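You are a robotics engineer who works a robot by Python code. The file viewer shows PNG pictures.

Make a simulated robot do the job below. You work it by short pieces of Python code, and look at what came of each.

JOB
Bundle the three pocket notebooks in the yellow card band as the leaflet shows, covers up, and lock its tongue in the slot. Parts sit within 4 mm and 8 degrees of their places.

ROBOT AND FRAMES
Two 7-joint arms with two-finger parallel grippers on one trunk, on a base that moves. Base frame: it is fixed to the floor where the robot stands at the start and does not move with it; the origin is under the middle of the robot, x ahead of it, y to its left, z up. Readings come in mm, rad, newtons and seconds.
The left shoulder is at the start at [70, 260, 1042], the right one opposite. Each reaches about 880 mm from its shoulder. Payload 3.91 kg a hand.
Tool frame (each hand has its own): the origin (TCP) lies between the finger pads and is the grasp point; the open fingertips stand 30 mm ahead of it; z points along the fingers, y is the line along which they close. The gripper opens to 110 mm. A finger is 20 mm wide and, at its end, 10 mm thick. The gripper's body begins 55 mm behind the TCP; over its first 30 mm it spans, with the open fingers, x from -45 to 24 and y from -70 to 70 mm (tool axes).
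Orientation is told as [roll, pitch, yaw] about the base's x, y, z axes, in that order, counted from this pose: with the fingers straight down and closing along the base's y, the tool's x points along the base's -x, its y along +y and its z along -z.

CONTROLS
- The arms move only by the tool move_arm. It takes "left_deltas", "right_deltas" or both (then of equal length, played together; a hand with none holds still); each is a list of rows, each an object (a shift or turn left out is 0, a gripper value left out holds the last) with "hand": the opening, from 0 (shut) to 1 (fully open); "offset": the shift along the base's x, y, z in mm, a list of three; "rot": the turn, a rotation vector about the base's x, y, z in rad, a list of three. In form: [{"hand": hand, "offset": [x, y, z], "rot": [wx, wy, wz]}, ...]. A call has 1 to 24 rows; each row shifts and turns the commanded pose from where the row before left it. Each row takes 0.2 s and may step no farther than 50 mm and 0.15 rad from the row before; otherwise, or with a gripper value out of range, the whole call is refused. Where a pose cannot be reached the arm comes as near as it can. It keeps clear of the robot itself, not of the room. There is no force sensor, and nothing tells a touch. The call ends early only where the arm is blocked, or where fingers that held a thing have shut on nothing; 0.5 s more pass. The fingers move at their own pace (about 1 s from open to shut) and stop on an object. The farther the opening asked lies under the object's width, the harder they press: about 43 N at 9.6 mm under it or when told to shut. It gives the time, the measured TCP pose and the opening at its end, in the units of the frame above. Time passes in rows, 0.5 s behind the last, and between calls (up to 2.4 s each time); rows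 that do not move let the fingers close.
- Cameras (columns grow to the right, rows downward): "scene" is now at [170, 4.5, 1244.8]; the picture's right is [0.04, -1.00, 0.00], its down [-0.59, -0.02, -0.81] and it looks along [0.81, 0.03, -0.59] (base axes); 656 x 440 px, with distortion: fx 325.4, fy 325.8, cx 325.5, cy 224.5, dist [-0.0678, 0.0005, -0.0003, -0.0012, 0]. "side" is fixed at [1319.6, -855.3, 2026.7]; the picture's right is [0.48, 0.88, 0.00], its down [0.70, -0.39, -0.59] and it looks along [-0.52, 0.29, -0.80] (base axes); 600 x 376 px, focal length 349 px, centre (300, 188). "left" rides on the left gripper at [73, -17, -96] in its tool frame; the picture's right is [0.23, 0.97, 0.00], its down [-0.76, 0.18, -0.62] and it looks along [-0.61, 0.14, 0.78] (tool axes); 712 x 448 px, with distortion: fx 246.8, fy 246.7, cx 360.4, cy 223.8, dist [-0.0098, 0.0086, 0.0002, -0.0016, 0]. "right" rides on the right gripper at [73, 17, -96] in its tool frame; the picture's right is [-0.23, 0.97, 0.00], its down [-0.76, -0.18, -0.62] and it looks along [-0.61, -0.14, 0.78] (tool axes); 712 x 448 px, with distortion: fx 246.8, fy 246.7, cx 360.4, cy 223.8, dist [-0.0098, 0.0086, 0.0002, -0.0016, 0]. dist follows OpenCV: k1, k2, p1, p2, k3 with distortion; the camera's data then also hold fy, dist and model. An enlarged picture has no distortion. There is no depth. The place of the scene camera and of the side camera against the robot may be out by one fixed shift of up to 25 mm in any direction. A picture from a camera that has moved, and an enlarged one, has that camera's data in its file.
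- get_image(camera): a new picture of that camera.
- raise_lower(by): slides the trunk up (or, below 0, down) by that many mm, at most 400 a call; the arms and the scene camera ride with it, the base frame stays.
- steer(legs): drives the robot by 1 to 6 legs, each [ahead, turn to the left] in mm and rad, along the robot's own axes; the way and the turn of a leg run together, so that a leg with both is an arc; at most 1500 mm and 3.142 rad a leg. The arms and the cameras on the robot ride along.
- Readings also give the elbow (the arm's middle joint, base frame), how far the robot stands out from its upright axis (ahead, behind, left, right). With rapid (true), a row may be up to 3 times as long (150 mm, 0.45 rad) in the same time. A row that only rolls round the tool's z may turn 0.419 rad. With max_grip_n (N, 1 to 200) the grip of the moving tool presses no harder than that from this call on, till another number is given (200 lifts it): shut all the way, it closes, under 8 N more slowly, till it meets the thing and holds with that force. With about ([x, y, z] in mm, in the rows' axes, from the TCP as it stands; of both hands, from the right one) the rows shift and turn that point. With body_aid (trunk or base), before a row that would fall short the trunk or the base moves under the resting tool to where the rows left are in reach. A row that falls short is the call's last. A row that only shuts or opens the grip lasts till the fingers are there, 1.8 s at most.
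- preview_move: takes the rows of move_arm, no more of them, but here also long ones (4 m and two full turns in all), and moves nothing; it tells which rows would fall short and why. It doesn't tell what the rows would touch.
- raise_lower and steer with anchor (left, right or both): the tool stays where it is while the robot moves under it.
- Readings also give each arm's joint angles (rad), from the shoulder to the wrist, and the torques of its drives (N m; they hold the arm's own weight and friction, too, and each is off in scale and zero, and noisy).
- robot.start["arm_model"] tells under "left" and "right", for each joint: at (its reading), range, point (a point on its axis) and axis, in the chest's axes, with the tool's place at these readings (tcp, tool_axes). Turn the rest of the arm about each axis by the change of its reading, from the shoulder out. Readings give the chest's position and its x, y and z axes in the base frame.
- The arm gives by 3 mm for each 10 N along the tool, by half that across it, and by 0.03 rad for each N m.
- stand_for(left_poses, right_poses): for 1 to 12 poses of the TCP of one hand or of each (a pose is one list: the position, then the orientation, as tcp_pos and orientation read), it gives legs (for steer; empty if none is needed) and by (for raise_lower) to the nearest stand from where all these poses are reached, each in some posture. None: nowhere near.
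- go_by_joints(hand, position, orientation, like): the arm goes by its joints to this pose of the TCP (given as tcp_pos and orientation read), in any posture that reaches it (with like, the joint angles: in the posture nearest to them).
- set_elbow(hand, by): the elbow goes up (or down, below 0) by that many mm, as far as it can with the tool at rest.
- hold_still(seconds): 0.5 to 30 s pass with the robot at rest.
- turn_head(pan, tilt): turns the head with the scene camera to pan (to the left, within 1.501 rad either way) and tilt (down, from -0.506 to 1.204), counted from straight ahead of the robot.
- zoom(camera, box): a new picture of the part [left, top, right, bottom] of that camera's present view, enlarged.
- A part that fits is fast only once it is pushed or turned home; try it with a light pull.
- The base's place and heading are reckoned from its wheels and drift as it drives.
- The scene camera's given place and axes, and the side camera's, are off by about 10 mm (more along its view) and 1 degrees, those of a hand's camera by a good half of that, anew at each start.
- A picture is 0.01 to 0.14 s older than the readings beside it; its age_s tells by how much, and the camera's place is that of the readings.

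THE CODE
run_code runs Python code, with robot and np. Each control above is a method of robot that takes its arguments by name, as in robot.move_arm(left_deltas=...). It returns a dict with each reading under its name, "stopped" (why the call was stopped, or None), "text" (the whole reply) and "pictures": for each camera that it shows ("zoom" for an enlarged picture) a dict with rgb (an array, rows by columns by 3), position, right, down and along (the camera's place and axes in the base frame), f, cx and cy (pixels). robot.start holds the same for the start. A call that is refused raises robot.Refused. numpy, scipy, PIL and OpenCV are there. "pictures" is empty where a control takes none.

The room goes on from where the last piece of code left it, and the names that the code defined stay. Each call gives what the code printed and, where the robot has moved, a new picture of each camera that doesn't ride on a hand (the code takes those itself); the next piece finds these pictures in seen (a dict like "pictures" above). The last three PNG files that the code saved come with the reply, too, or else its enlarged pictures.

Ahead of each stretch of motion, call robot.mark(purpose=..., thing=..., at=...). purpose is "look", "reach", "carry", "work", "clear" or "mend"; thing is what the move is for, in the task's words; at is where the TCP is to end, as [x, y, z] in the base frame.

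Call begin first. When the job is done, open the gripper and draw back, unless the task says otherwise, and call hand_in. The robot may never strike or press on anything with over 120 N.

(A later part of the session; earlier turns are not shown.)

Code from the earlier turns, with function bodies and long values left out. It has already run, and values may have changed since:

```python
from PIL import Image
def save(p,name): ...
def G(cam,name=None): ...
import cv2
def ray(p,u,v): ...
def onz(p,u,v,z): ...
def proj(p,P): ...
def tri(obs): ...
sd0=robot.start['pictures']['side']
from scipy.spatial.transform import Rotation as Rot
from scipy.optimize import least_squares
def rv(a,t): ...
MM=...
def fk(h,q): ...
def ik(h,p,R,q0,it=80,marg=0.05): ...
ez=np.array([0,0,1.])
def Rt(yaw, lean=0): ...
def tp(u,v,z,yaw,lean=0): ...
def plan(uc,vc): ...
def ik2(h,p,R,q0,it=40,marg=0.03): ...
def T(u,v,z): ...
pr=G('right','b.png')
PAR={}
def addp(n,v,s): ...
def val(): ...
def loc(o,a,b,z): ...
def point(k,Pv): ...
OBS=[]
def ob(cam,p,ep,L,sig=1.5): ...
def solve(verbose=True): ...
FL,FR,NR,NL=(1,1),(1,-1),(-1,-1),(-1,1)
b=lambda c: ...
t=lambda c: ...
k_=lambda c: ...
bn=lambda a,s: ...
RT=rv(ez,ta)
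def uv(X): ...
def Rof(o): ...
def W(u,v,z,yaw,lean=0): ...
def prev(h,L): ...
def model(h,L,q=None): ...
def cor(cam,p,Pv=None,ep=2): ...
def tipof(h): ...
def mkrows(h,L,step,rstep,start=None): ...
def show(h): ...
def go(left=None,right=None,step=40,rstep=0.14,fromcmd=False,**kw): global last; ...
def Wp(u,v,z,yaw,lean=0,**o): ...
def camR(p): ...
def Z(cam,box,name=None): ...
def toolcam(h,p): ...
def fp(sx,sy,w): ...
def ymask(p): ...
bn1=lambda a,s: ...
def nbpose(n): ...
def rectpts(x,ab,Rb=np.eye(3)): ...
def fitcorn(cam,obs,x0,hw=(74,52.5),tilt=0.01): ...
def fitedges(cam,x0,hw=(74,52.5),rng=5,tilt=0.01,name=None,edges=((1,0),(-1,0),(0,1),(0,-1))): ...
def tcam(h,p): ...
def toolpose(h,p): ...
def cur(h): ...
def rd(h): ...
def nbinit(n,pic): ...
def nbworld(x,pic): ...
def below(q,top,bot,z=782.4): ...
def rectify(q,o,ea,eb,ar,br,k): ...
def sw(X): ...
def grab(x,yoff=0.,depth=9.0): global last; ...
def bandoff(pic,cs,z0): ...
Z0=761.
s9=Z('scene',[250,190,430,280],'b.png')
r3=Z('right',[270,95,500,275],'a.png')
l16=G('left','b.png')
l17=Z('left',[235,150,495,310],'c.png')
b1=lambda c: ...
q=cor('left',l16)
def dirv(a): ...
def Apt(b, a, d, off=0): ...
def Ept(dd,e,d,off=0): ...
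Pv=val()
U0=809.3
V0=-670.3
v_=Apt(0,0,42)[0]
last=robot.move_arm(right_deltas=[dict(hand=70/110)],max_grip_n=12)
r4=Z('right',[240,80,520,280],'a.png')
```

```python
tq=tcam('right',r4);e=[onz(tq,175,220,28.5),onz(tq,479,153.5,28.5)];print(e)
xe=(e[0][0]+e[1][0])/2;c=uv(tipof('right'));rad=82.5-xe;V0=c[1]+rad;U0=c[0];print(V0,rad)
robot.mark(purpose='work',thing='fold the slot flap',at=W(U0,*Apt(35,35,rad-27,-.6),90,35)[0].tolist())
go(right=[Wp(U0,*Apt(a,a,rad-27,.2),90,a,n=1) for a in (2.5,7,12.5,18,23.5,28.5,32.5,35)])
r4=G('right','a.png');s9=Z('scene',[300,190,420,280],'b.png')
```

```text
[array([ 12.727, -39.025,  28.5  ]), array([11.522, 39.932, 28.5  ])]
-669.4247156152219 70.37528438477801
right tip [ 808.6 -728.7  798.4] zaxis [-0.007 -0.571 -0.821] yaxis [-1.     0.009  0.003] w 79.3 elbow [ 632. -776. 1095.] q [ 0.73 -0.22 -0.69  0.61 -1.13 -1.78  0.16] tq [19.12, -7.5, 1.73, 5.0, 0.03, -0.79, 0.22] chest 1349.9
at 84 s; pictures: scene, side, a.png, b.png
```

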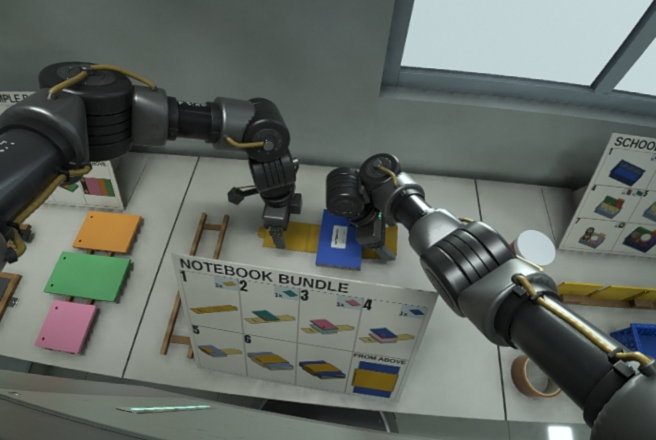

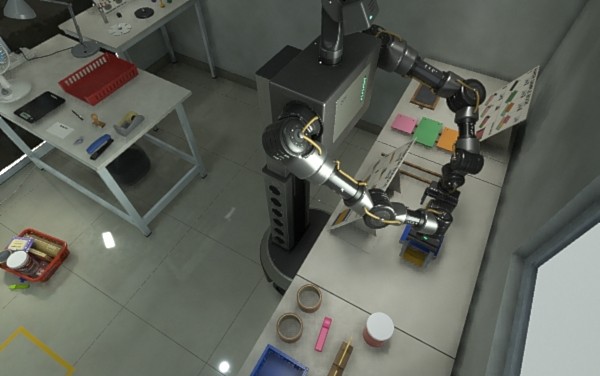

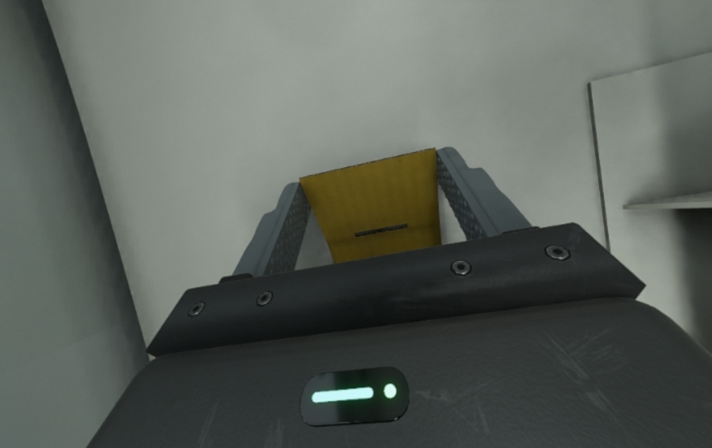

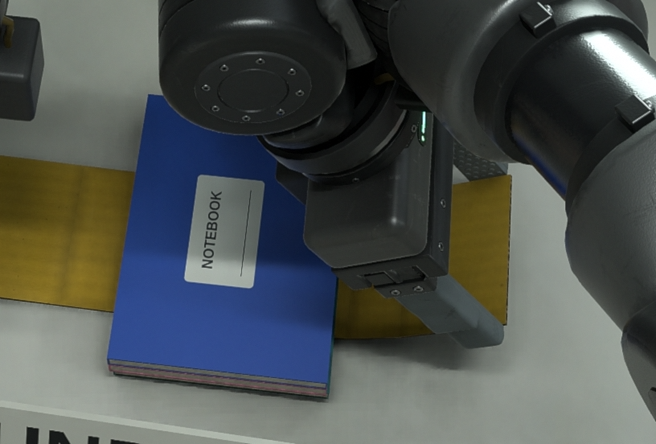

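```python
s10=Z('scene',[150,235,470,410],'a.png');sd3=Z('side',[310,120,470,280],'b.png');l18=Z('left',[235,150,495,310],'c.png')
q=cor('scene',seen['scene']);print(uv(onz(q,172,253,1023)),uv(onz(q,437,291,1023)),'was',uv(Pv['TL']),uv(Pv['TR']))
print(uv(onz(cor('right',r4),590,83,763)))
C=np.array(last['chest axes']);c=np.array(last['chest position']);print([uv(x) for x in fk('right',last['right_joint angles'])[2]@C+c])
```

```text
[ 633.4 -338.8 1023. ] [ 620.3 -757.4 1023. ] was [ 648.9 -402.5 1024.8] [ 626.6 -820.6 1027.1]
[ 658.2 -762.1  763. ]
[array([ 370.3, -800.2, 1350. ]), array([ 367.9, -872.5, 1350. ]), array([ 442.4, -850.4, 1267.2]), array([ 631.8, -780.2, 1093.2]), array([ 822.6, -674.9, 1007.6]), array([ 811. , -604.1,  978.4]), array([ 810.7, -635.5,  933.3])]
at 84 s; pictures: a.png, b.png, c.png
```

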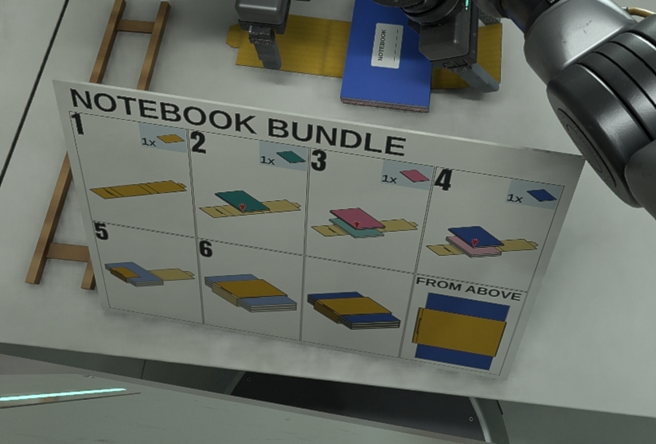

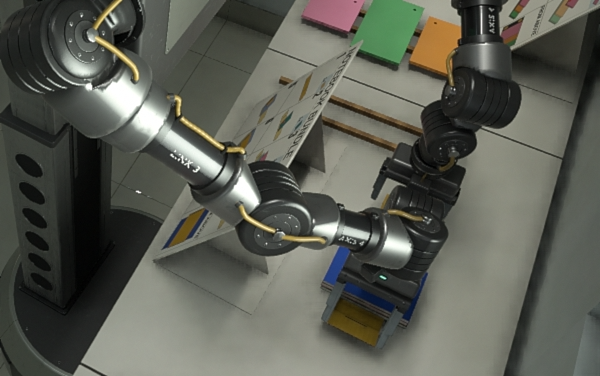

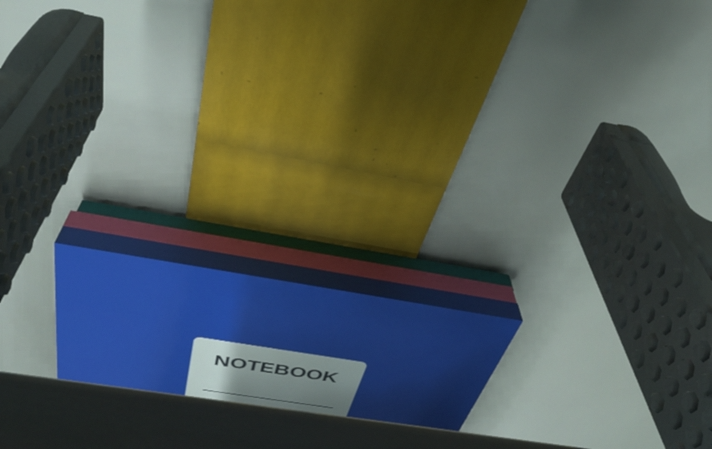

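```python
def jac(h,q):
    P_,R_,pts,axs=fk(h,q);return P_,R_,pts,np.vstack([np.cross(axs,P_-pts).T/300,axs.T])
def track(h,q,p,R,it=6):
    q=np.array(q,float)
    for _ in range(it):
        P_,R_,pts,J=jac(h,q);e=np.r_[(p-P_)/300,Rot.from_matrix(R@R_.T).as_rotvec()];dq=J.T@np.linalg.solve(J@J.T+1e-5*np.eye(6),e);q+=dq*min(1,.3/(np.abs(dq).max()+1e-9))
    return q,np.linalg.norm(e)*300
def chest(dz=0): return np.array(last['chest axes']),np.array(last['chest position'])+ez*dz
def manifold(h,w,q,dz=0):
    C,c=chest(dz);p=C@(w[0]-c);R=C@w[1];q,e,_=ik2(h,p,R,q,it=9,marg=0.01);rg=MM[h]['rg'];out=[]
    if e>2:return []
    for sg in (-1,1):
        qq=q.copy();nv=None;L=[]
        for i in range(70):
            n=np.linalg.svd(jac(h,qq)[3])[2][-1];n=n*(sg*np.sign(n[2]) if nv is None else np.sign(n@nv));nv=n
            qq,e=track(h,qq+.08*n,p,R,2)
            if ((qq<rg[:,0])|(qq>rg[:,1]))[:6].any():break
            L.append(qq.copy())
        out=L[::-1]+[q] if sg<0 else out+L
    return out
def elb(h,q,dz=0): C,c=chest(dz);return uv(fk(h,q)[2][3]@C+c).round()
qn=np.array(last['right_joint angles'])
for dz in (0,40):
  for ln in (35,28,20,10,0,-20):
    Ms=manifold('right',W(808.6,-728.7,798.4,90,ln),qn,dz)
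    print(dz,ln,[(Ms[i][[1,2,3,4,5]].round(2).tolist(),elb('right',Ms[i],dz).tolist()) for i in np.linspace(0,len(Ms)-1,4).astype(int)] if Ms else None)
q=qn;C,c=chest()
for ln in range(35,-61,-5):
    w=W(808.6,-728.7,798.4,90,ln);q,e=track('right',q,C@(w[0]-c),C@w[1]);print(ln,q.round(2),elb('right',q))
```

```text
0 35 [([-0.39, -1.31, 0.12, -1.32, -1.07], [658.0, -711.0, 1166.0]), ([-0.19, -0.69, 0.77, -0.92, -1.86], [613.0, -791.0, 1071.0]), ([-0.11, -1.07, 0.97, 0.27, -1.88], [593.0, -812.0, 1050.0]), ([-0.38, -1.05, 0.42, 1.28, -1.6], [592.0, -714.0, 1088.0])]
0 28 [([-0.2, -0.75, 0.54, -1.46, -1.57], [651.0, -785.0, 1112.0]), ([-0.11, -0.66, 1.04, -0.6, -1.86], [584.0, -819.0, 1042.0]), ([-0.08, -1.06, 1.05, 0.56, -1.86], [586.0, -823.0, 1043.0]), ([-0.36, -0.93, 0.54, 1.46, -1.56], [592.0, -724.0, 1082.0])]
0 20 [([-0.17, -0.4, 0.81, -1.45, -1.78], [615.0, -807.0, 1070.0]), ([-0.09, -0.55, 1.17, -0.57, -1.83], [564.0, -829.0, 1028.0]), ([-0.04, -0.9, 1.18, 0.48, -1.82], [568.0, -839.0, 1029.0]), ([-0.19, -1.06, 0.83, 1.43, -1.79], [592.0, -780.0, 1058.0])]
0 10 [([-0.15, -0.19, 0.99, -1.46, -1.77], [589.0, -816.0, 1047.0]), ([-0.09, -0.38, 1.28, -0.54, -1.77], [540.0, -831.0, 1014.0]), ([-0.05, -0.7, 1.29, 0.47, -1.77], [544.0, -841.0, 1015.0]), ([-0.15, -0.88, 1.0, 1.45, -1.78], [580.0, -800.0, 1044.0])]
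0 0 [([-0.17, 0.01, 1.1, -1.46, -1.72], [570.0, -817.0, 1034.0]), ([-0.14, -0.17, 1.36, -0.53, -1.73], [519.0, -818.0, 1006.0]), ([-0.1, -0.47, 1.36, 0.48, -1.73], [521.0, -827.0, 1005.0]), ([-0.16, -0.63, 1.12, 1.42, -1.73], [562.0, -800.0, 1032.0])]
0 -20 [([-0.27, 0.52, 1.15, -1.45, -1.68], [554.0, -794.0, 1029.0]), ([-0.33, 0.34, 1.39, -0.52, -1.7], [508.0, -765.0, 1014.0]), ([-0.29, 0.04, 1.39, 0.48, -1.7], [506.0, -770.0, 1011.0]), ([-0.29, -0.06, 1.16, 1.42, -1.69], [555.0, -770.0, 1036.0])]
40 35 [([-0.4, -1.18, 0.04, -0.93, -1.18], [645.0, -709.0, 1189.0]), ([-0.19, -0.88, 0.64, -0.63, -1.66], [615.0, -786.0, 1115.0]), ([-0.17, -1.03, 0.77, 0.2, -1.72], [590.0, -790.0, 1093.0]), ([-0.38, -0.94, 0.36, 0.93, -1.46], [588.0, -715.0, 1124.0])]
40 28 [([-0.39, -1.57, 0.09, -1.23, -0.72], [650.0, -711.0, 1193.0]), ([-0.15, -0.77, 0.7, -0.92, -1.61], [619.0, -804.0, 1114.0]), ([-0.11, -0.94, 0.92, 0.24, -1.71], [578.0, -812.0, 1079.0]), ([-0.39, -0.73, 0.46, 1.17, -1.34], [584.0, -717.0, 1119.0])]
40 20 [([-0.29, -2.52, 0.83, -1.05, 0.15], [697.0, -756.0, 1241.0]), ([-0.12, -1.06, 0.6, -1.33, -1.15], [656.0, -811.0, 1151.0]), ([-0.07, -0.74, 1.07, -0.08, -1.68], [562.0, -833.0, 1066.0]), ([-0.39, -0.5, 0.62, 1.31, -1.24], [575.0, -723.0, 1110.0])]
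40 10 [([-0.17, -2.54, 1.08, -0.8, 0.12], [722.0, -802.0, 1272.0]), ([0.0, -0.96, 0.81, -1.37, -1.08], [646.0, -858.0, 1132.0]), ([-0.06, -0.55, 1.18, -0.08, -1.64], [537.0, -838.0, 1052.0]), ([-0.39, -0.26, 0.83, 1.35, -1.2], [563.0, -727.0, 1098.0])]
40 0 [([-0.06, -2.56, 1.21, -0.58, 0.09], [732.0, -845.0, 1286.0]), ([0.11, -0.95, 0.96, -1.33, -0.9], [638.0, -899.0, 1125.0]), ([-0.1, -0.28, 1.25, -0.29, -1.59], [518.0, -830.0, 1044.0]), ([-0.38, -0.12, 0.98, 1.3, -1.27], [553.0, -734.0, 1089.0])]
40 -20 [([0.16, -2.54, 1.28, -0.22, 0.13], [726.0, -929.0, 1276.0]), ([0.26, -0.84, 1.06, -1.21, -0.57], [610.0, -956.0, 1110.0]), ([-0.25, 0.31, 1.22, -0.69, -1.55], [514.0, -794.0, 1049.0]), ([-0.39, 0.24, 1.11, 1.1, -1.45], [550.0, -740.0, 1084.0])]
35 [ 0.72 -0.22 -0.69  0.62 -1.14 -1.79  0.17] [ 630. -780. 1092.]
30 [ 0.69 -0.19 -0.58  0.7  -1.24 -1.81  0.2 ] [ 624. -791. 1082.]
25 [ 0.66 -0.18 -0.48  0.78 -1.33 -1.81  0.22] [ 618. -800. 1073.]
20 [ 0.62 -0.16 -0.39  0.84 -1.41 -1.8   0.22] [ 611. -807. 1066.]
15 [ 0.6  -0.16 -0.29  0.9  -1.49 -1.78  0.22] [ 604. -813. 1059.]
10 [ 0.58 -0.15 -0.21  0.94 -1.55 -1.75  0.21] [ 599. -818. 1054.]
5 [ 0.56 -0.14 -0.14  0.98 -1.6  -1.7   0.19] [ 595. -824. 1050.]
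0 [ 0.55 -0.12 -0.09  1.01 -1.64 -1.63  0.17] [ 591. -831. 1046.]
-5 [ 0.54 -0.1  -0.05  1.04 -1.65 -1.55  0.14] [ 588. -840. 1042.]
-10 [ 0.52 -0.08 -0.01  1.06 -1.65 -1.46  0.1 ] [ 584. -849. 1038.]
-15 [ 0.51 -0.06  0.03  1.07 -1.64 -1.38  0.04] [ 580. -857. 1035.]
-20 [ 0.5  -0.04  0.07  1.07 -1.63 -1.3  -0.02] [ 576. -865. 1033.]
-25 [ 0.49 -0.03  0.12  1.05 -1.62 -1.22 -0.08] [ 574. -873. 1031.]
-30 [ 0.49 -0.01  0.16  1.02 -1.61 -1.14 -0.14] [ 572. -880. 1030.]
-35 [ 0.49  0.01  0.2   0.97 -1.6  -1.06 -0.21] [ 572. -888. 1030.]
-40 [ 0.5   0.02  0.24  0.9  -1.59 -0.99 -0.28] [ 574. -896. 1032.]
-45 [ 0.51  0.04  0.27  0.82 -1.58 -0.92 -0.36] [ 577. -904. 1034.]
-50 [ 0.53  0.07  0.29  0.7  -1.56 -0.84 -0.45] [ 583. -914. 1040.]
-55 [ 0.57  0.09  0.31  0.55 -1.53 -0.77 -0.57] [ 592. -925. 1048.]
-60 [ 0.64  0.13  0.31  0.31 -1.47 -0.69 -0.74] [ 611. -940. 1067.]
at 84 s; pictures: none, as the robot has not moved
```

```python
last=robot.move_arm(right_deltas=[dict(hand=96/110)])
r5=Z('right',[240,100,520,290],'a.png')
robot.mark(purpose='mend',thing='elbow clear of the leaflet',at=cur('right')[0].tolist())
last=robot.raise_lower(by=40,anchor='right');print(last['stopped']);show('right');show('left')
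r6=Z('right',[240,100,520,290],'b.png')
```

```text
None
right tip [ 808.6 -728.6  797.9] zaxis [-0.008 -0.571 -0.821] yaxis [-1.     0.008  0.004] w 96.1 elbow [ 637. -766. 1144.] q [ 0.76 -0.24 -0.92  0.44 -0.85 -1.53 -0.  ] tq [17.49, -7.63, 2.16, 4.61, -0.1, -0.76, 0.16] chest 1390.4
left tip [ 809.  -472.1  856.4] zaxis [ 0.003  0.001 -1.   ] yaxis [ 1.    -0.002  0.003] w 96.0 elbow [ 731. -274. 1257.] q [ 1.23  0.31 -1.87  1.41 -1.12 -0.26  1.12] tq [31.07, 1.49, 6.77, 1.77, -0.18, 0.04, 0.08] chest 1390.4
at 86 s; pictures: scene, side, a.png, b.png
```

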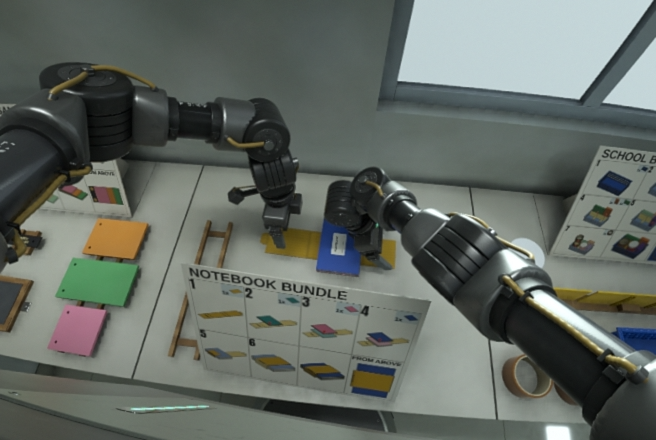

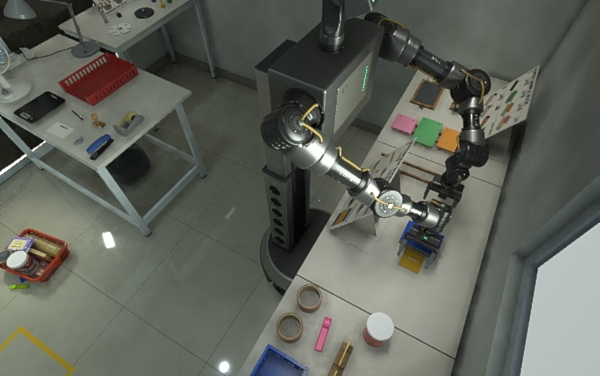

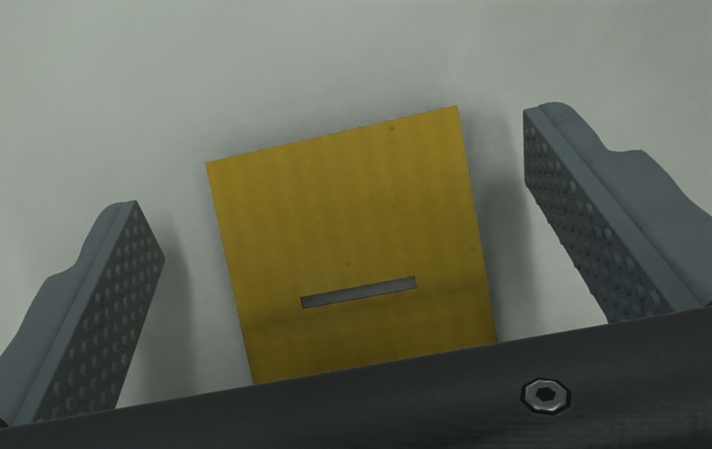

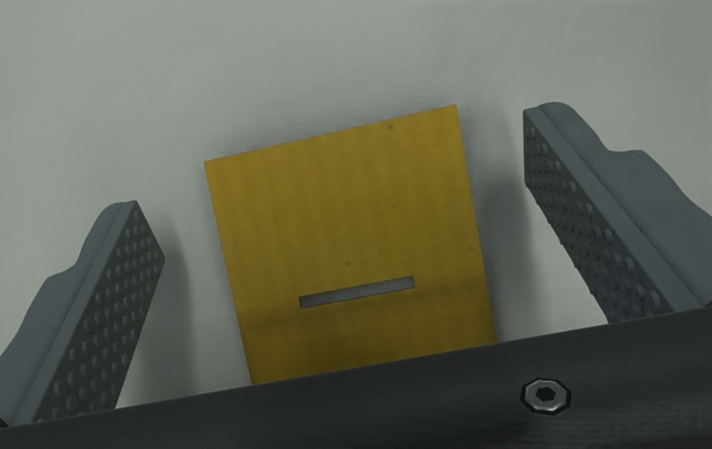

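```python
BS=dict(u=810.,v=-669.,yaw=0.,b=15.,a=15.,d=0.,e=0.,f=0.)
LB,LA,LC,LD,LE,LF=27.,55.5,114.6,29.4,109.5,19.
def bp(S,pan,t,w,off=0.):
    # point t along panel, w across (+ = away from robot), off towards inner face
    if pan in 'AB':
        x=t*dirv(S['b'])+off*dirv(S['b']+90) if pan=='B' else LB*dirv(S['b'])+t*dirv(S['a'])+off*dirv(S['a']+90);s,z=-x[0],x[1]
    elif pan=='C': s,z=t,off
    else:
        x=np.array([LC,0.])
        for k,Lk in (('D',LD),('E',LE),('F',LF)):
            an=S[k.lower()]
            if k==pan: x=x+t*dirv(an)+off*dirv(an+90);break
            x=x+Lk*dirv(an)
        s,z=x
    c,sn=np.cos(np.radians(S['yaw'])),np.sin(np.radians(S['yaw']))
    return T(S['u']+c*w-sn*s,S['v']+sn*w+c*s,Z0+z)
def bfit(obs,free,S0=None,prior={}):
    S0=dict(S0 or BS)
    def res(x):
        S=dict(S0,**dict(zip(free,x)))
        return np.concatenate([((proj(q,[bp(S,*k) for k,_ in L])-np.array([p for _,p in L]))/sg).ravel() for q,L,sg in obs]+[[(S[k]-S0[k])/v for k,v in prior.items()]])
    s=least_squares(res,[S0[k] for k in free]);S=dict(S0,**dict(zip(free,s.x)));sd=np.sqrt(np.diag(np.linalg.pinv(s.jac.T@s.jac)))
    print({k:(round(float(S[k]),1),round(float(e),1)) for k,e in zip(free,sd)},'maxres',np.abs(s.fun).max().round(1));return S
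def draw(q,S,name,off=0.,pans='ABDEF'):
    o=q['rgb'].copy()
    polys={'A':[[(0,-40),(LA,-40),(LA,40),(0,40)],[(3,-18.5),(7,-18.5),(7,18.5),(3,18.5)]],'B':[[(0,-40),(LB,-40),(LB,40),(0,40)]],'D':[[(0,-40),(LD,-40),(LD,40),(0,40)]],'E':[[(0,-40),(LE,-40),(LE,40),(0,40)]],'F':[[(0,-17),(10.5,-17),(LF,-12.5),(LF,12.5),(10.5,17),(0,17)]]}
    for k in pans:
        for pl_ in polys[k]:
            cv2.polylines(o,[np.round(np.clip(proj(q,[bp(S,k,t,w,off) for t,w in pl_]),-3000,3000)*8).astype(np.int32)],True,(255,255,255),1,cv2.LINE_AA,3)
    Image.fromarray(o).save(name)
BS=bfit([(cor('left',l18),[(('C',112.6,-74.3,24.8),(55,241)),(('C',112.6,73.7,24.8),(522,321))],2)],['u','v','yaw'])
BS=bfit([(cor('right',r6),[(('A',LA,40,.75),(204,162)),(('A',LA,-40,.75),(456,104)),(('A',3,18.5,.75),(300,309)),(('A',3,-18.5,.75),(414,288)),(('A',7,18.5,.75),(298,296)),(('A',7,-18.5,.75),(413,276))],1.5)],['u','v','yaw','a','b'],prior=dict(u=1.5,v=1,yaw=.5))
```

```text
{'u': (810.6, 0.9), 'v': (-665.6, 0.6), 'yaw': (-1.2, 0.5)} maxres 0.2
{'u': (810.2, 0.3), 'v': (-667.5, 0.2), 'yaw': (-1.2, 0.3), 'a': (2.7, 3.0), 'b': (1.0, 4.6)} maxres 2.0
at 86 s; pictures: none, as the robot has not moved
```

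```python
S=bfit([(cor('right',r4),[(('A',LA,40,.75),(299.5,179)),(('A',LA,-40,.75),(435.5,150)),(('A',3,18.5,.75),(355.5,237)),(('A',3,-18.5,.75),(408,228.5))],.7),(cor('scene',s9),[(('A',LA,40,.75),(510,175)),(('A',LA,-40,.75),(506,323)),(('C',112.6,-74.3,24.8),(107,359)),(('C',112.6,73.7,24.8),(148,95)),(('C',7.6,-74.3,24.8),(330,384))],2)],['u','v','yaw','a','b'],dict(BS,a=35,b=30))
draw(cor('scene',s9),S,'a.png',.75);q=cor('right',r4);draw(q,S,'b.png',.75,'AB')
Image.open('b.png').crop((280,130,470,280)).resize((950,750),Image.BICUBIC).save('b.png')
Image.fromarray(s9['rgb']).crop((300,280,530,410)).resize((920,520),Image.BICUBIC).save('c.png')
```

```text
{'u': (809.8, 0.2), 'v': (-667.2, 0.3), 'yaw': (-1.0, 0.2), 'a': (34.1, 0.8), 'b': (24.7, 1.7)} maxres 2.3
at 86 s; pictures: a.png, b.png, c.png
```

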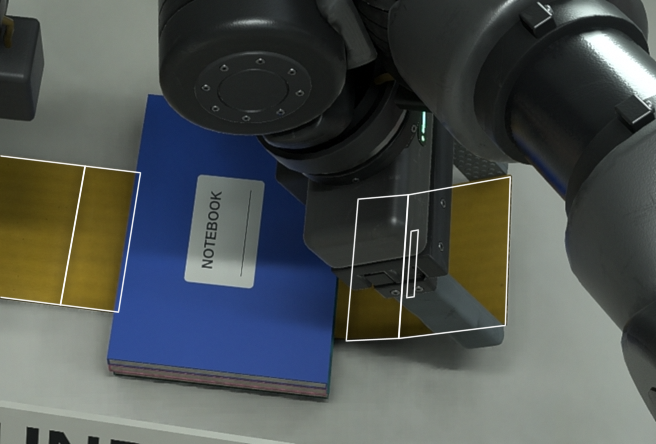

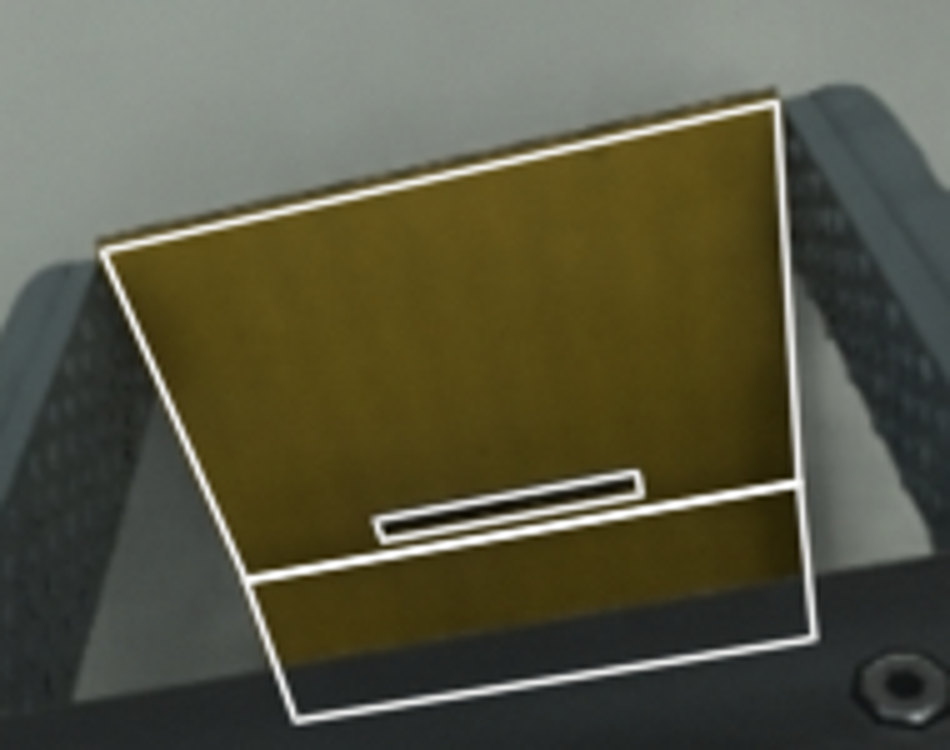

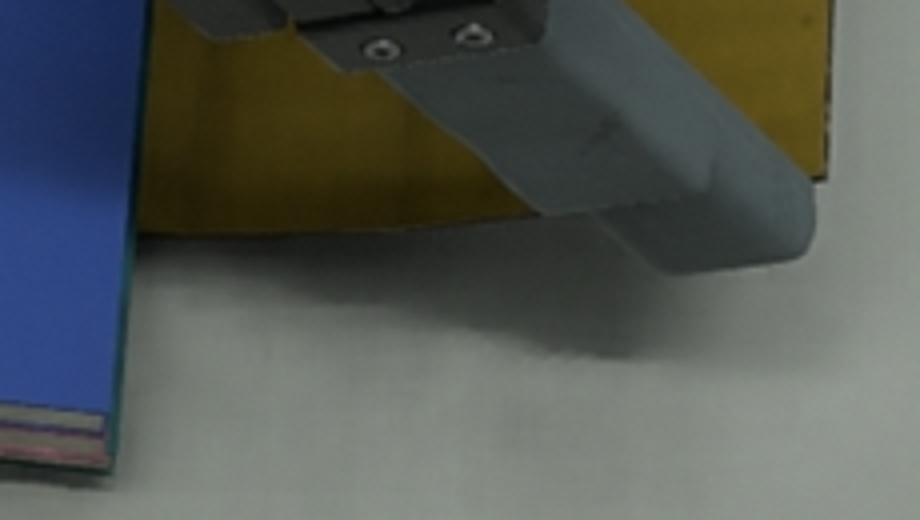

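```python
def Wb(h,X,lean,S=None,**o):
    S=S or BS;R=RT@rv(ez,np.radians(S['yaw']))@Rt(90 if h=='right' else -90,lean);return (np.array(X)-30*R[:,2],R,o)
def sim(h,L,q=None,every=1):
    q=np.array(last[h+'_joint angles']) if q is None else q;C,c=chest()
    for i,w in enumerate(L):
        q,e=track(h,q,C@(w[0]-c),C@w[1],12)
        if i%every==0 or i==len(L)-1:print(i,round(e),q.round(2),elb(h,q))
    return q
X=bp(BS,'A',42,0);X[2]=760.3;X0=tipof('right')
L=[Wb('right',X0+(X+ez*5-X0)*f,35*(1-f),n=1) for f in (.1,.25,.4,.55,.7,.85,1)]
sim('right',L)
robot.mark(purpose='reach',thing='slot flap of the yellow card band',at=(X+30*ez).tolist())
go(right=L[:4])
```

```text
0 0 [ 0.75 -0.2  -0.88  0.51 -0.92 -1.53  0.05] [ 634. -781. 1135.]
1 0 [ 0.72 -0.15 -0.83  0.61 -1.01 -1.49  0.09] [ 630. -802. 1125.]
2 0 [ 0.69 -0.1  -0.78  0.69 -1.07 -1.44  0.11] [ 626. -821. 1116.]
3 0 [ 0.67 -0.05 -0.75  0.76 -1.1  -1.37  0.11] [ 620. -839. 1109.]
4 0 [ 0.65 -0.01 -0.72  0.82 -1.12 -1.29  0.1 ] [ 615. -856. 1102.]
5 0 [ 0.62  0.03 -0.69  0.86 -1.12 -1.2   0.07] [ 609. -872. 1097.]
6 0 [ 0.6   0.07 -0.67  0.89 -1.12 -1.11  0.04] [ 603. -886. 1093.]
right tip [ 808.7 -732.5  780.9] zaxis [-0.003 -0.274 -0.962] yaxis [-1.     0.013 -0.001] w 96.1 elbow [ 619. -837. 1108.] q [ 0.66 -0.05 -0.74  0.77 -1.1  -1.38  0.1 ] tq [18.23, -5.72, 2.46, 4.72, 0.04, -0.27, 0.09] chest 1390.3
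at 87 s; pictures: scene, side
```

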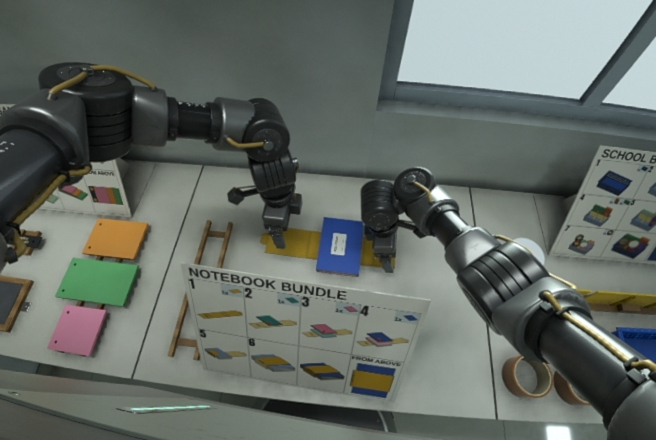

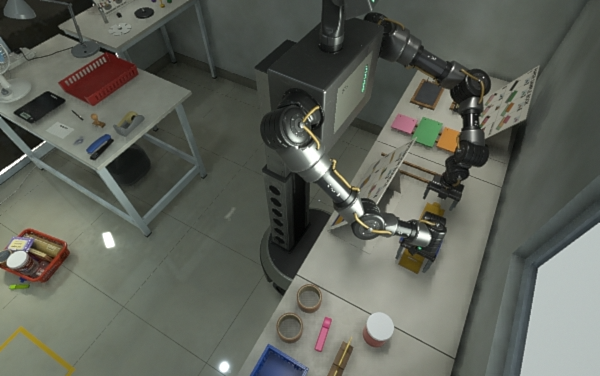

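```python
q=cor('scene',seen['scene']);print('leaflet',uv(onz(q,182,264,1025)),uv(onz(q,431,301,1025)))
print('jar lid',uv(tri([(cor('side',sd0),379,327),(cor('right',pr,ep=1),291,184)])[0]))
LEAF=[T(633,-339,1025),T(620,-757,1025),T(468,-752,760),T(481,-334,760)]
JAR=tri([(cor('side',sd0),379,327),(cor('right',pr,ep=1),291,184)])[0]
def seg(a,b,n): return a+(b-a)*np.linspace(0,1,n)[:,None]
def spheres(h,q):
    C,c=chest();P_,R_,pts,_=fk(h,q);pts=pts@C+c;P_=P_@C+c;R_=C.T@R_;sg=1 if h=='right' else -1
    S=[(x,62) for x in seg(pts[1],pts[3],8)]+[(pts[3],82)]+[(x,50) for x in seg(pts[3],pts[4],6)]+[(pts[4],58),(pts[5],58),(pts[6],50)]
    for x,r in [((0,0,-110),42),((0,45,-85),34),((0,-45,-85),34),((0,0,-85),34),((-38,0,-95),24),((82,sg*19,-107),22),((50,sg*12,-120),15)]: S.append((P_+R_@np.array(x,float),r))
    return np.array([s[0] for s in S]),np.array([s[1] for s in S],float)
def clear(h,q,qo=None):
    X,r=spheres(h,q);O=np.vstack([seg(LEAF[0],LEAF[1],30),seg(LEAF[1],LEAF[2],15),seg(LEAF[0],LEAF[3],15)])
    oh='left' if h=='right' else 'right';Y,ro=spheres(oh,last[oh+'_joint angles'] if qo is None else qo)
    dj=np.hypot(np.maximum(np.linalg.norm((X-JAR)[:,:2],axis=1)-50,0),np.maximum(X[:,2]-JAR[2],0))
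    return dict(leaf=round((np.linalg.norm(X[:,None]-O,axis=2)-r[:,None]).min()),jar=round((dj-r).min()),table=round((X[:,2]-r).min()-760),arm=round((np.linalg.norm(X[:,None]-Y,axis=2)-r[:,None]-ro).min()))
def sim(h,L,q=None,every=1,qo=None):
    q=np.array(last[h+'_joint angles']) if q is None else q;C,c=chest();rg=MM[h]['rg']
    for i,w in enumerate(L):
        P_,R_=fk(h,q)[:2];p1=C@(w[0]-c);R1=C@w[1];r=Rot.from_matrix(R1@R_.T).as_rotvec();n=int(max(np.linalg.norm(r)/.08,np.linalg.norm(p1-P_)/20))+1
        for j in range(1,n+1): q,e=track(h,q,P_+(p1-P_)*j/n,Rot.from_rotvec(r*j/n).as_matrix()@R_,4)
        mg=min((q-rg[:,0]).min(),(rg[:,1]-q).min())
        if i%every==0 or i==len(L)-1:print(i,'e',round(e),'mg',round(mg,2),q.round(2),elb(h,q),clear(h,q,qo))
    return q
def stroke(h,S0,S1,pan,t,off,lean0,n):
    L=[];key=pan.lower();sg=1 if pan in 'AB' else -1
    for i in range(n+1):
        f=i/n;S={k:S0[k]+(S1.get(k,S0[k])-S0[k])*f for k in S0};L.append(Wb(h,bp(S,pan,t,0,off),lean0+sg*(S[key]-S0[key]),S,n=1))
    return L
print('s1');q=sim('right',stroke('right',dict(BS,a=0,b=0),dict(a=40,b=58),'A',42,0,0,8),every=2)
print('s2');q=sim('right',stroke('right',dict(BS,a=35,b=35),dict(a=120,b=105),'A',38,0,-55,12),q,every=2)
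print('s3');q=sim('right',stroke('right',dict(BS,a=83,b=83),dict(a=165,b=58),'A',42,2,-60,12),q,every=2)
```

```text
leaflet [ 629.8 -342.2 1025. ] [ 615.2 -759.9 1025. ]
jar lid [  791.7 -1031.6   861.5]
s1
0 e 0 mg 0.37 [ 0.6   0.07 -0.68  0.88 -1.09 -1.1   0.02] [ 602. -886. 1092.] {'leaf': 65, 'jar': 146, 'table': 82, 'arm': 145}
2 e 0 mg 0.34 [ 0.64 -0.   -0.71  0.83 -1.12 -1.29  0.1 ] [ 614. -858. 1101.] {'leaf': 45, 'jar': 178, 'table': 94, 'arm': 106}
4 e 0 mg 0.31 [ 0.69 -0.09 -0.76  0.72 -1.1  -1.45  0.13] [ 625. -824. 1114.] {'leaf': 30, 'jar': 215, 'table': 103, 'arm': 65}
6 e 0 mg 0.2 [ 0.74 -0.2  -0.84  0.55 -0.98 -1.54  0.09] [ 634. -784. 1134.] {'leaf': 31, 'jar': 252, 'table': 106, 'arm': 23}
8 e 0 mg 0.06 [ 0.8  -0.34 -0.98  0.28 -0.68 -1.55 -0.11] [ 635. -730. 1160.] {'leaf': 54, 'jar': 290, 'table': 98, 'arm': -18}
s2
0 e 0 mg 0.18 [ 0.73  0.17 -0.43  0.21 -1.29 -0.05 -0.61] [ 637. -930. 1128.] {'leaf': 120, 'jar': 45, 'table': 28, 'arm': 255}
2 e 0 mg 0.12 [ 0.5   0.13 -0.16  0.86 -1.35 -0.64 -0.27] [ 573. -923. 1075.] {'leaf': 97, 'jar': 84, 'table': 77, 'arm': 212}
4 e 0 mg 0.1 [ 0.5   0.08 -0.26  1.04 -1.37 -0.91 -0.04] [ 575. -900. 1073.] {'leaf': 76, 'jar': 132, 'table': 122, 'arm': 167}
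6 e 0 mg 0.07 [ 0.56 -0.   -0.37  1.04 -1.4  -1.16  0.14] [ 593. -868. 1084.] {'leaf': 46, 'jar': 181, 'table': 142, 'arm': 120}
8 e 0 mg 0.11 [ 0.63 -0.11 -0.49  0.91 -1.36 -1.39  0.23] [ 613. -825. 1104.] {'leaf': 23, 'jar': 234, 'table': 147, 'arm': 76}
10 e 0 mg 0.18 [ 0.72 -0.22 -0.67  0.68 -1.16 -1.5   0.19] [ 631. -778. 1133.] {'leaf': 29, 'jar': 286, 'table': 141, 'arm': 15}
12 e 0 mg -0.02 [ 0.83 -0.42 -0.9   0.25 -0.64 -1.46 -0.14] [ 635. -703. 1179.] {'leaf': 73, 'jar': 336, 'table': 125, 'arm': -46}
s3
0 e 0 mg 0.14 [ 0.61  0.15 -0.34  0.54 -1.32 -0.11 -0.41] [ 605. -927. 1099.] {'leaf': 104, 'jar': 61, 'table': 45, 'arm': 212}
2 e 0 mg 0.17 [ 0.52  0.14 -0.35  0.91 -1.29 -0.43 -0.14] [ 580. -922. 1079.] {'leaf': 96, 'jar': 109, 'table': 82, 'arm': 176}
4 e 0 mg 0.18 [ 0.54  0.11 -0.44  1.03 -1.28 -0.69  0.03] [ 585. -905. 1080.] {'leaf': 80, 'jar': 160, 'table': 115, 'arm': 139}
6 e 0 mg 0.18 [ 0.59  0.04 -0.55  1.02 -1.29 -0.92  0.16] [ 602. -878. 1091.] {'leaf': 57, 'jar': 195, 'table': 135, 'arm': 102}
8 e 0 mg 0.21 [ 0.66 -0.06 -0.66  0.9  -1.26 -1.12  0.24] [ 620. -840. 1108.] {'leaf': 35, 'jar': 233, 'table': 133, 'arm': 70}
10 e 0 mg 0.22 [ 0.74 -0.18 -0.79  0.67 -1.13 -1.26  0.21] [ 636. -791. 1133.] {'leaf': 32, 'jar': 270, 'table': 123, 'arm': 27}
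12 e 0 mg 0.04 [ 0.82 -0.37 -0.92  0.28 -0.76 -1.29 -0.05] [ 638. -722. 1170.] {'leaf': 64, 'jar': 307, 'table': 105, 'arm': -30}
at 87 s; pictures: none, as the robot has not moved
```

```python
LEAF=[T(631,-340,1025),T(618,-759,1025),T(466,-754,760),T(479,-335,760)]
go(right=L[4:]+[Wb('right',X-ez*1.0,0,n=2)],left=[Wp(812,-400,850,-91,n=5)])
last=robot.move_arm(right_deltas=[dict(hand=70/110)],max_grip_n=14);show('right')
assert last['right_gripper_width']>77
r4=Z('right',[240,80,520,280],'a.png')
St=stroke('right',dict(BS,a=0,b=0),dict(a=39,b=58),'A',42,-.5,0,9)[1:]
robot.mark(purpose='work',thing='fold the slot flap',at=St[-1][0].tolist())
go(right=St,fromcmd=True);print('aim',uv(St[-1][0]+30*St[-1][1][:,2]))
r5=Z('right',[240,80,520,280],'b.png');s9=Z('scene',[300,200,420,290],'c.png')
```

```text
left tip [ 812.1 -397.6  849.4] zaxis [ 0.004 -0.001 -1.   ] yaxis [ 1.    -0.016  0.004] w 96.0 elbow [ 716. -216. 1258.] q [ 1.22  0.48 -1.88  1.46 -1.06 -0.26  0.98] tq [30.04, 2.55, 6.26, 1.35, -0.19, -0.14, 0.16] chest 1390.3
right tip [ 810.3 -735.4  760.9] zaxis [-0.001  0.003 -1.   ] yaxis [-1.     0.024  0.001] w 96.1 elbow [ 602. -886. 1091.] q [ 0.61  0.07 -0.68  0.87 -1.08 -1.1   0.  ] tq [16.8, -2.57, 2.86, 4.73, 0.0, -0.09, 0.2] chest 1390.3
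right tip [ 809.5 -735.3  759.9] zaxis [-0.001 -0.    -1.   ] yaxis [-1.     0.024  0.001] w 78.9 elbow [ 603. -885. 1095.] q [ 0.61  0.06 -0.68  0.87 -1.07 -1.1   0.  ] tq [15.69, -2.99, 2.42, 5.21, 0.07, -0.09, 0.19] chest 1391.8
right tip [ 809.8 -713.5  809.7] zaxis [-0.01  -0.629 -0.778] yaxis [-1.     0.025 -0.007] w 78.9 elbow [ 622. -753. 1136.] q [ 0.73 -0.27 -0.94  0.48 -0.54 -1.66 -0.25] tq [17.81, -8.05, 1.66, 5.3, 0.22, -0.85, 0.19] chest 1390.7
aim [ 809.3 -714.8  809.9]
at 94 s; pictures: scene, side, a.png, b.png, c.png
```

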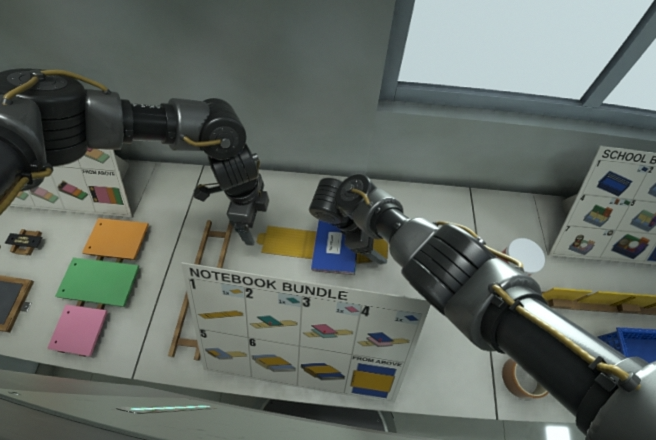

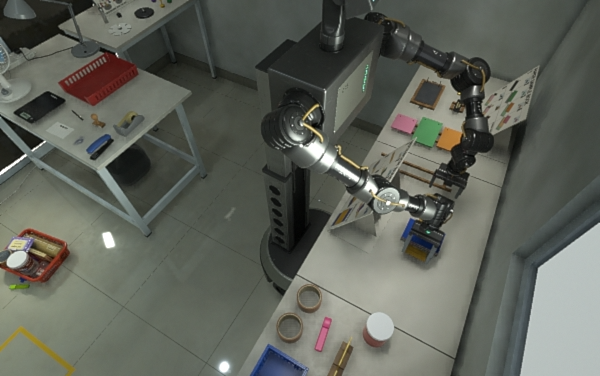

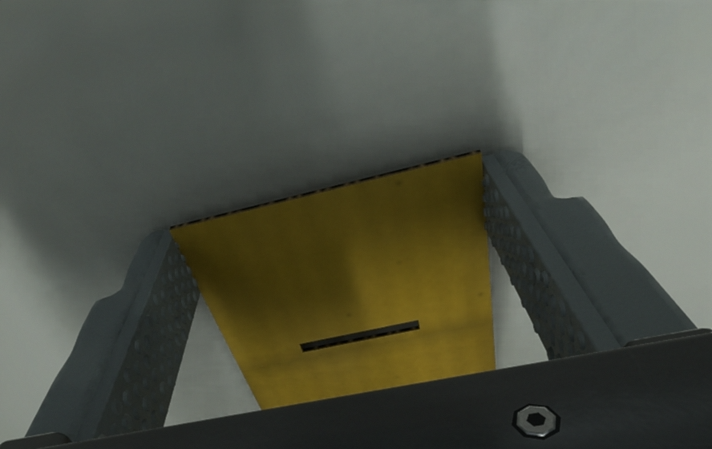

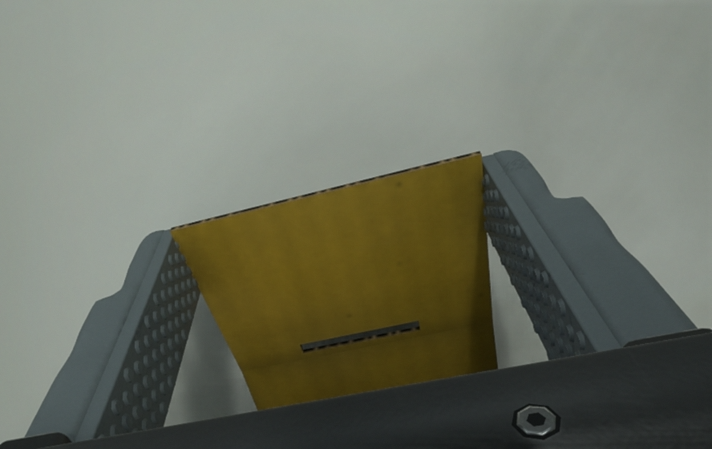

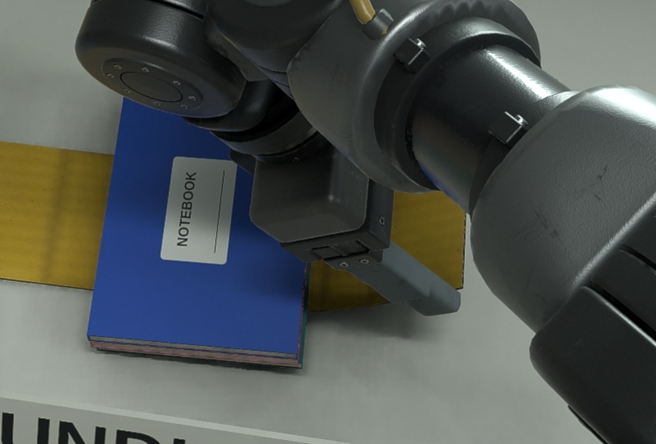

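```python
l19=Z('left',[270,190,450,300],'a.png');sd4=Z('side',[390,215,450,275],'b.png')
Image.fromarray(s9['rgb']).crop((260,250,490,390)).resize((920,560),Image.BICUBIC).save('c.png')
```

```text
at 94 s; pictures: a.png, b.png, c.png
```

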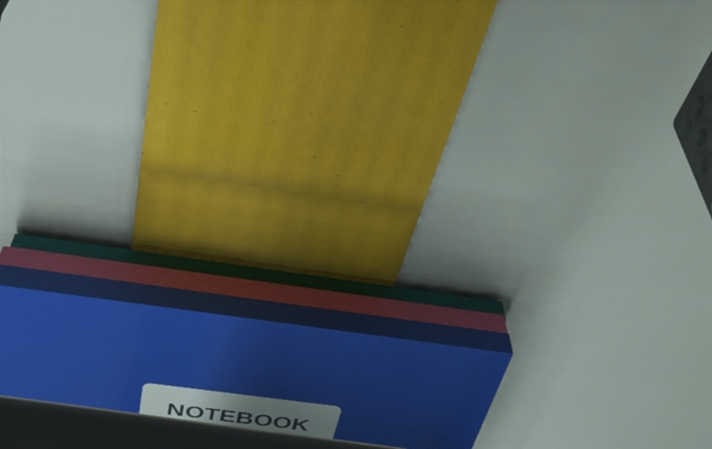

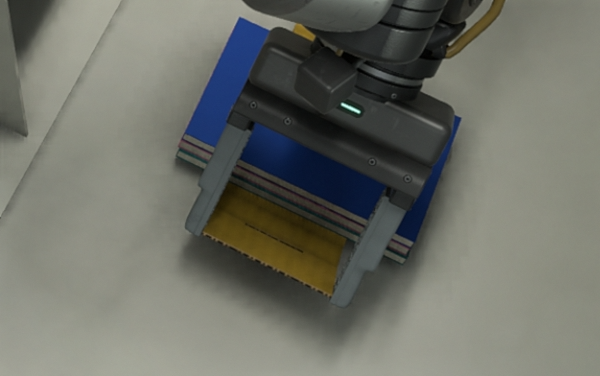

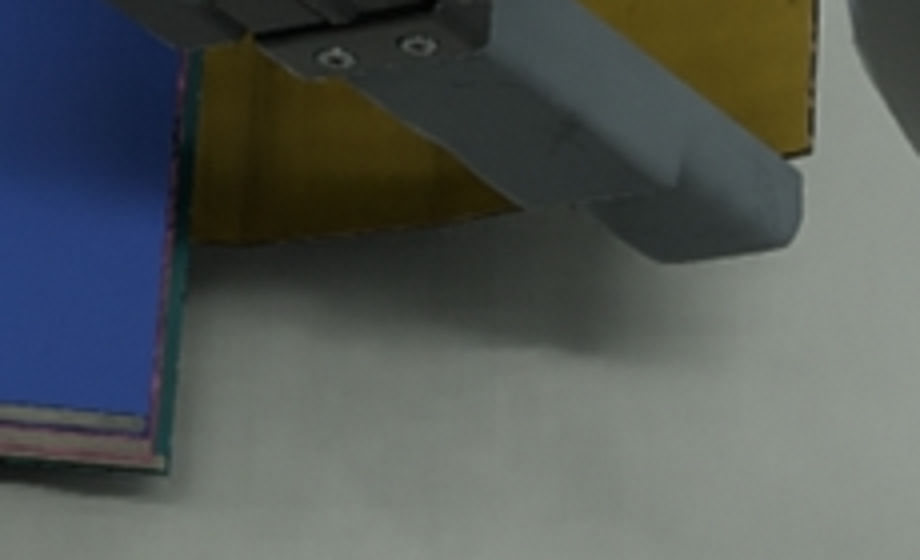

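```python
BS['t']=0.
def bp(S,pan,t,w,off=0.):
    tl=S.get('t',0.);hR=max(LC*np.sin(np.radians(tl)),0);hL=max(-LC*np.sin(np.radians(tl)),0)
    if pan in 'AB':
        x=t*dirv(S['b'])+off*dirv(S['b']+90) if pan=='B' else LB*dirv(S['b'])+t*dirv(S['a'])+off*dirv(S['a']+90);s,z=-x[0],x[1]+hR
    elif pan=='C': s,z=t*dirv(-tl)+off*dirv(90-tl)+[0,hR]
    else:
        x=np.array([LC*np.cos(np.radians(tl)),hL])
        for k,Lk in (('D',LD),('E',LE),('F',LF)):
            an=S[k.lower()]
            if k==pan: x=x+t*dirv(an)+off*dirv(an+90);break
            x=x+Lk*dirv(an)
        s,z=x
    c,sn=np.cos(np.radians(S['yaw'])),np.sin(np.radians(S['yaw']))
    return T(S['u']+c*w-sn*s,S['v']+sn*w+c*s,Z0+z)
S=bfit([(cor('right',r5),[(('A',LA,40,.75),(171,230)),(('A',LA,-40,.75),(481,154)),(('A',7,18.5,.75),(300,345)),(('A',7,-18.5,.75),(419,321)),(('A',3,18.5,.75),(304,352)),(('A',3,-18.5,.75),(420,329))],1.5),
 (cor('scene',s9),[(('A',LA,-40,.75),(462,288)),(('C',112.6,-74.3,24.8),(88,336)),(('C',7.6,-74.3,24.8),(297,354)),(('B',0,-40,.75),(321,311)),(('B',LB,-40,.75),(366.5,306))],1.5),
 (cor('left',l19),[(('C',112.6,73.7,24.8),(513,353)),(('D',LD,-40,.75),(141,170)),(('D',LD,40,.75),(423,212))],4)],['u','v','yaw','a','b','t'],dict(BS,a=39,b=30,t=3))
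draw(cor('scene',s9),S,'a.png',.75)
```

```text
{'u': (810.5, 0.2), 'v': (-655.8, 0.4), 'yaw': (-0.7, 0.1), 'a': (41.7, 0.6), 'b': (29.7, 1.7), 't': (4.5, 0.4)} maxres 2.0
at 94 s; pictures: a.png
```

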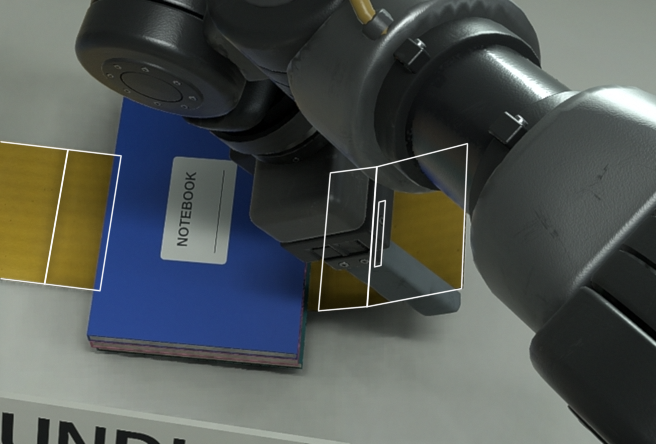

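```python
BS=S
def gripin(h,S,pan):
    p,R=cur(h);X=p+30*R[:,2];o=bp(S,pan,0,0);B=np.array([bp(S,pan,1,0)-o,bp(S,pan,0,1)-o,bp(S,pan,0,0,1)-o]);zl=RT.T@R[:,2]
    return (*(B@(X-o)),np.degrees(np.arctan2(-zl[1],-zl[2])))
def hstroke(h,pan,path,S0=None,g=None):
    S0=dict(S0 or BS);t,w,off,ln=g or gripin(h,S0,pan);key=pan.lower();sg=1 if pan in 'AB' else -1;a0=S0[key];L=[]
    for S1,n in path:
        for i in range(1,n+1):
            S={k:S0[k]+(S1.get(k,S0[k])-S0[k])*i/n for k in S0};L.append(Wb(h,bp(S,pan,t,w,off),ln+sg*(S[key]-a0),S,n=1))
        S0=S
    return L,S0
gA=gripin('right',BS,'A');print(np.round(gA,1))
RR,S1=hstroke('right','A',[(dict(t=0,b=24,a=39),3)])
qr=sim('right',RR)
LL=[Wb('left',bp(S1,'C',190,0,75),30,S1,n=5,g=50),Wb('left',bp(S1,'C',95,0,50),50,S1,n=4),Wb('left',bp(S1,'C',72,0,37),50,S1,n=3)]
ql=sim('left',LL,qo=qr)
R2,S2=hstroke('right','A',[(dict(b=65,a=39),3)],S1,gA);sim('right',R2,qr,qo=ql)
```

```text
[43.1  0.1 -3.1 39. ]
0 e 0 mg 0.14 [ 0.72 -0.26 -0.93  0.51 -0.56 -1.65 -0.25] [ 622. -758. 1132.] {'leaf': 25, 'jar': 283, 'table': 96, 'arm': 63}
1 e 0 mg 0.15 [ 0.71 -0.25 -0.93  0.51 -0.56 -1.63 -0.25] [ 622. -760. 1130.] {'leaf': 23, 'jar': 279, 'table': 94, 'arm': 66}
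2 e 0 mg 0.16 [ 0.71 -0.24 -0.93  0.51 -0.56 -1.61 -0.25] [ 621. -762. 1129.] {'leaf': 22, 'jar': 274, 'table': 91, 'arm': 70}
0 e 0 mg 0.8 [ 1.05  0.59 -1.75  1.38 -0.67  0.06  0.71] [ 677. -175. 1220.] {'leaf': 126, 'jar': 531, 'table': 132, 'arm': 68}
1 e 0 mg 0.84 [ 0.88  0.44 -1.67  1.11 -0.43  0.36  0.6 ] [ 662. -227. 1160.] {'leaf': 79, 'jar': 472, 'table': 54, 'arm': 28}
2 e 0 mg 0.77 [ 0.86  0.37 -1.68  1.03 -0.42  0.37  0.59] [ 663. -252. 1150.] {'leaf': 66, 'jar': 448, 'table': 41, 'arm': 17}
0 e 0 mg 0.11 [ 0.73 -0.29 -0.96  0.43 -0.51 -1.61 -0.28] [ 624. -746. 1138.] {'leaf': 32, 'jar': 286, 'table': 91, 'arm': 8}
1 e 0 mg 0.11 [ 0.73 -0.29 -0.95  0.44 -0.52 -1.63 -0.27] [ 624. -745. 1139.] {'leaf': 32, 'jar': 292, 'table': 96, 'arm': 9}
2 e 0 mg 0.1 [ 0.74 -0.3  -0.95  0.44 -0.51 -1.64 -0.27] [ 624. -741. 1141.] {'leaf': 35, 'jar': 298, 'table': 99, 'arm': 8}
at 94 s; pictures: none, as the robot has not moved
```

```python
LL=[Wb('left',bp(S1,'C',190,0,75),34,S1,n=5,g=50),Wb('left',bp(S1,'C',95,0,50),56,S1,n=4),Wb('left',bp(S1,'C',75,0,39),56,S1,n=2),Wb('left',bp(S1,'C',74,0,36),56,S1,n=1),Wb('left',bp(S1,'C',74,0,31),56,S1,n=3)]
robot.mark(purpose='work',thing='hold the notebooks down',at=LL[-1][0].tolist())
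go(left=LL,right=RR);print('aim',uv(bp(S1,'C',74,0,31)))
l20=G('left','a.png');r5=Z('right',[240,80,520,280],'b.png');s9=Z('scene',[280,190,420,290],'c.png')
```

```text
left tip [ 813.  -584.7  794.5] zaxis [-0.016 -0.829 -0.559] yaxis [ 1.    -0.018 -0.002] w 50.2 elbow [ 654. -266. 1140.] q [ 0.82  0.34 -1.65  0.9  -0.39  0.54  0.53] tq [22.76, 2.63, 2.95, 1.48, 0.29, -0.27, 0.05] chest 1391.2
right tip [ 809.2 -715.3  795.8] zaxis [-0.003 -0.591 -0.807] yaxis [-1.     0.012 -0.005] w 79.3 elbow [ 620. -763. 1131.] q [ 0.71 -0.25 -0.94  0.5  -0.55 -1.6  -0.26] tq [16.94, -8.77, 1.6, 4.86, 0.01, -0.73, -0.1] chest 1391.2
aim [ 811.4 -581.8  792. ]
at 97 s; pictures: scene, side, a.png, b.png, c.png
```

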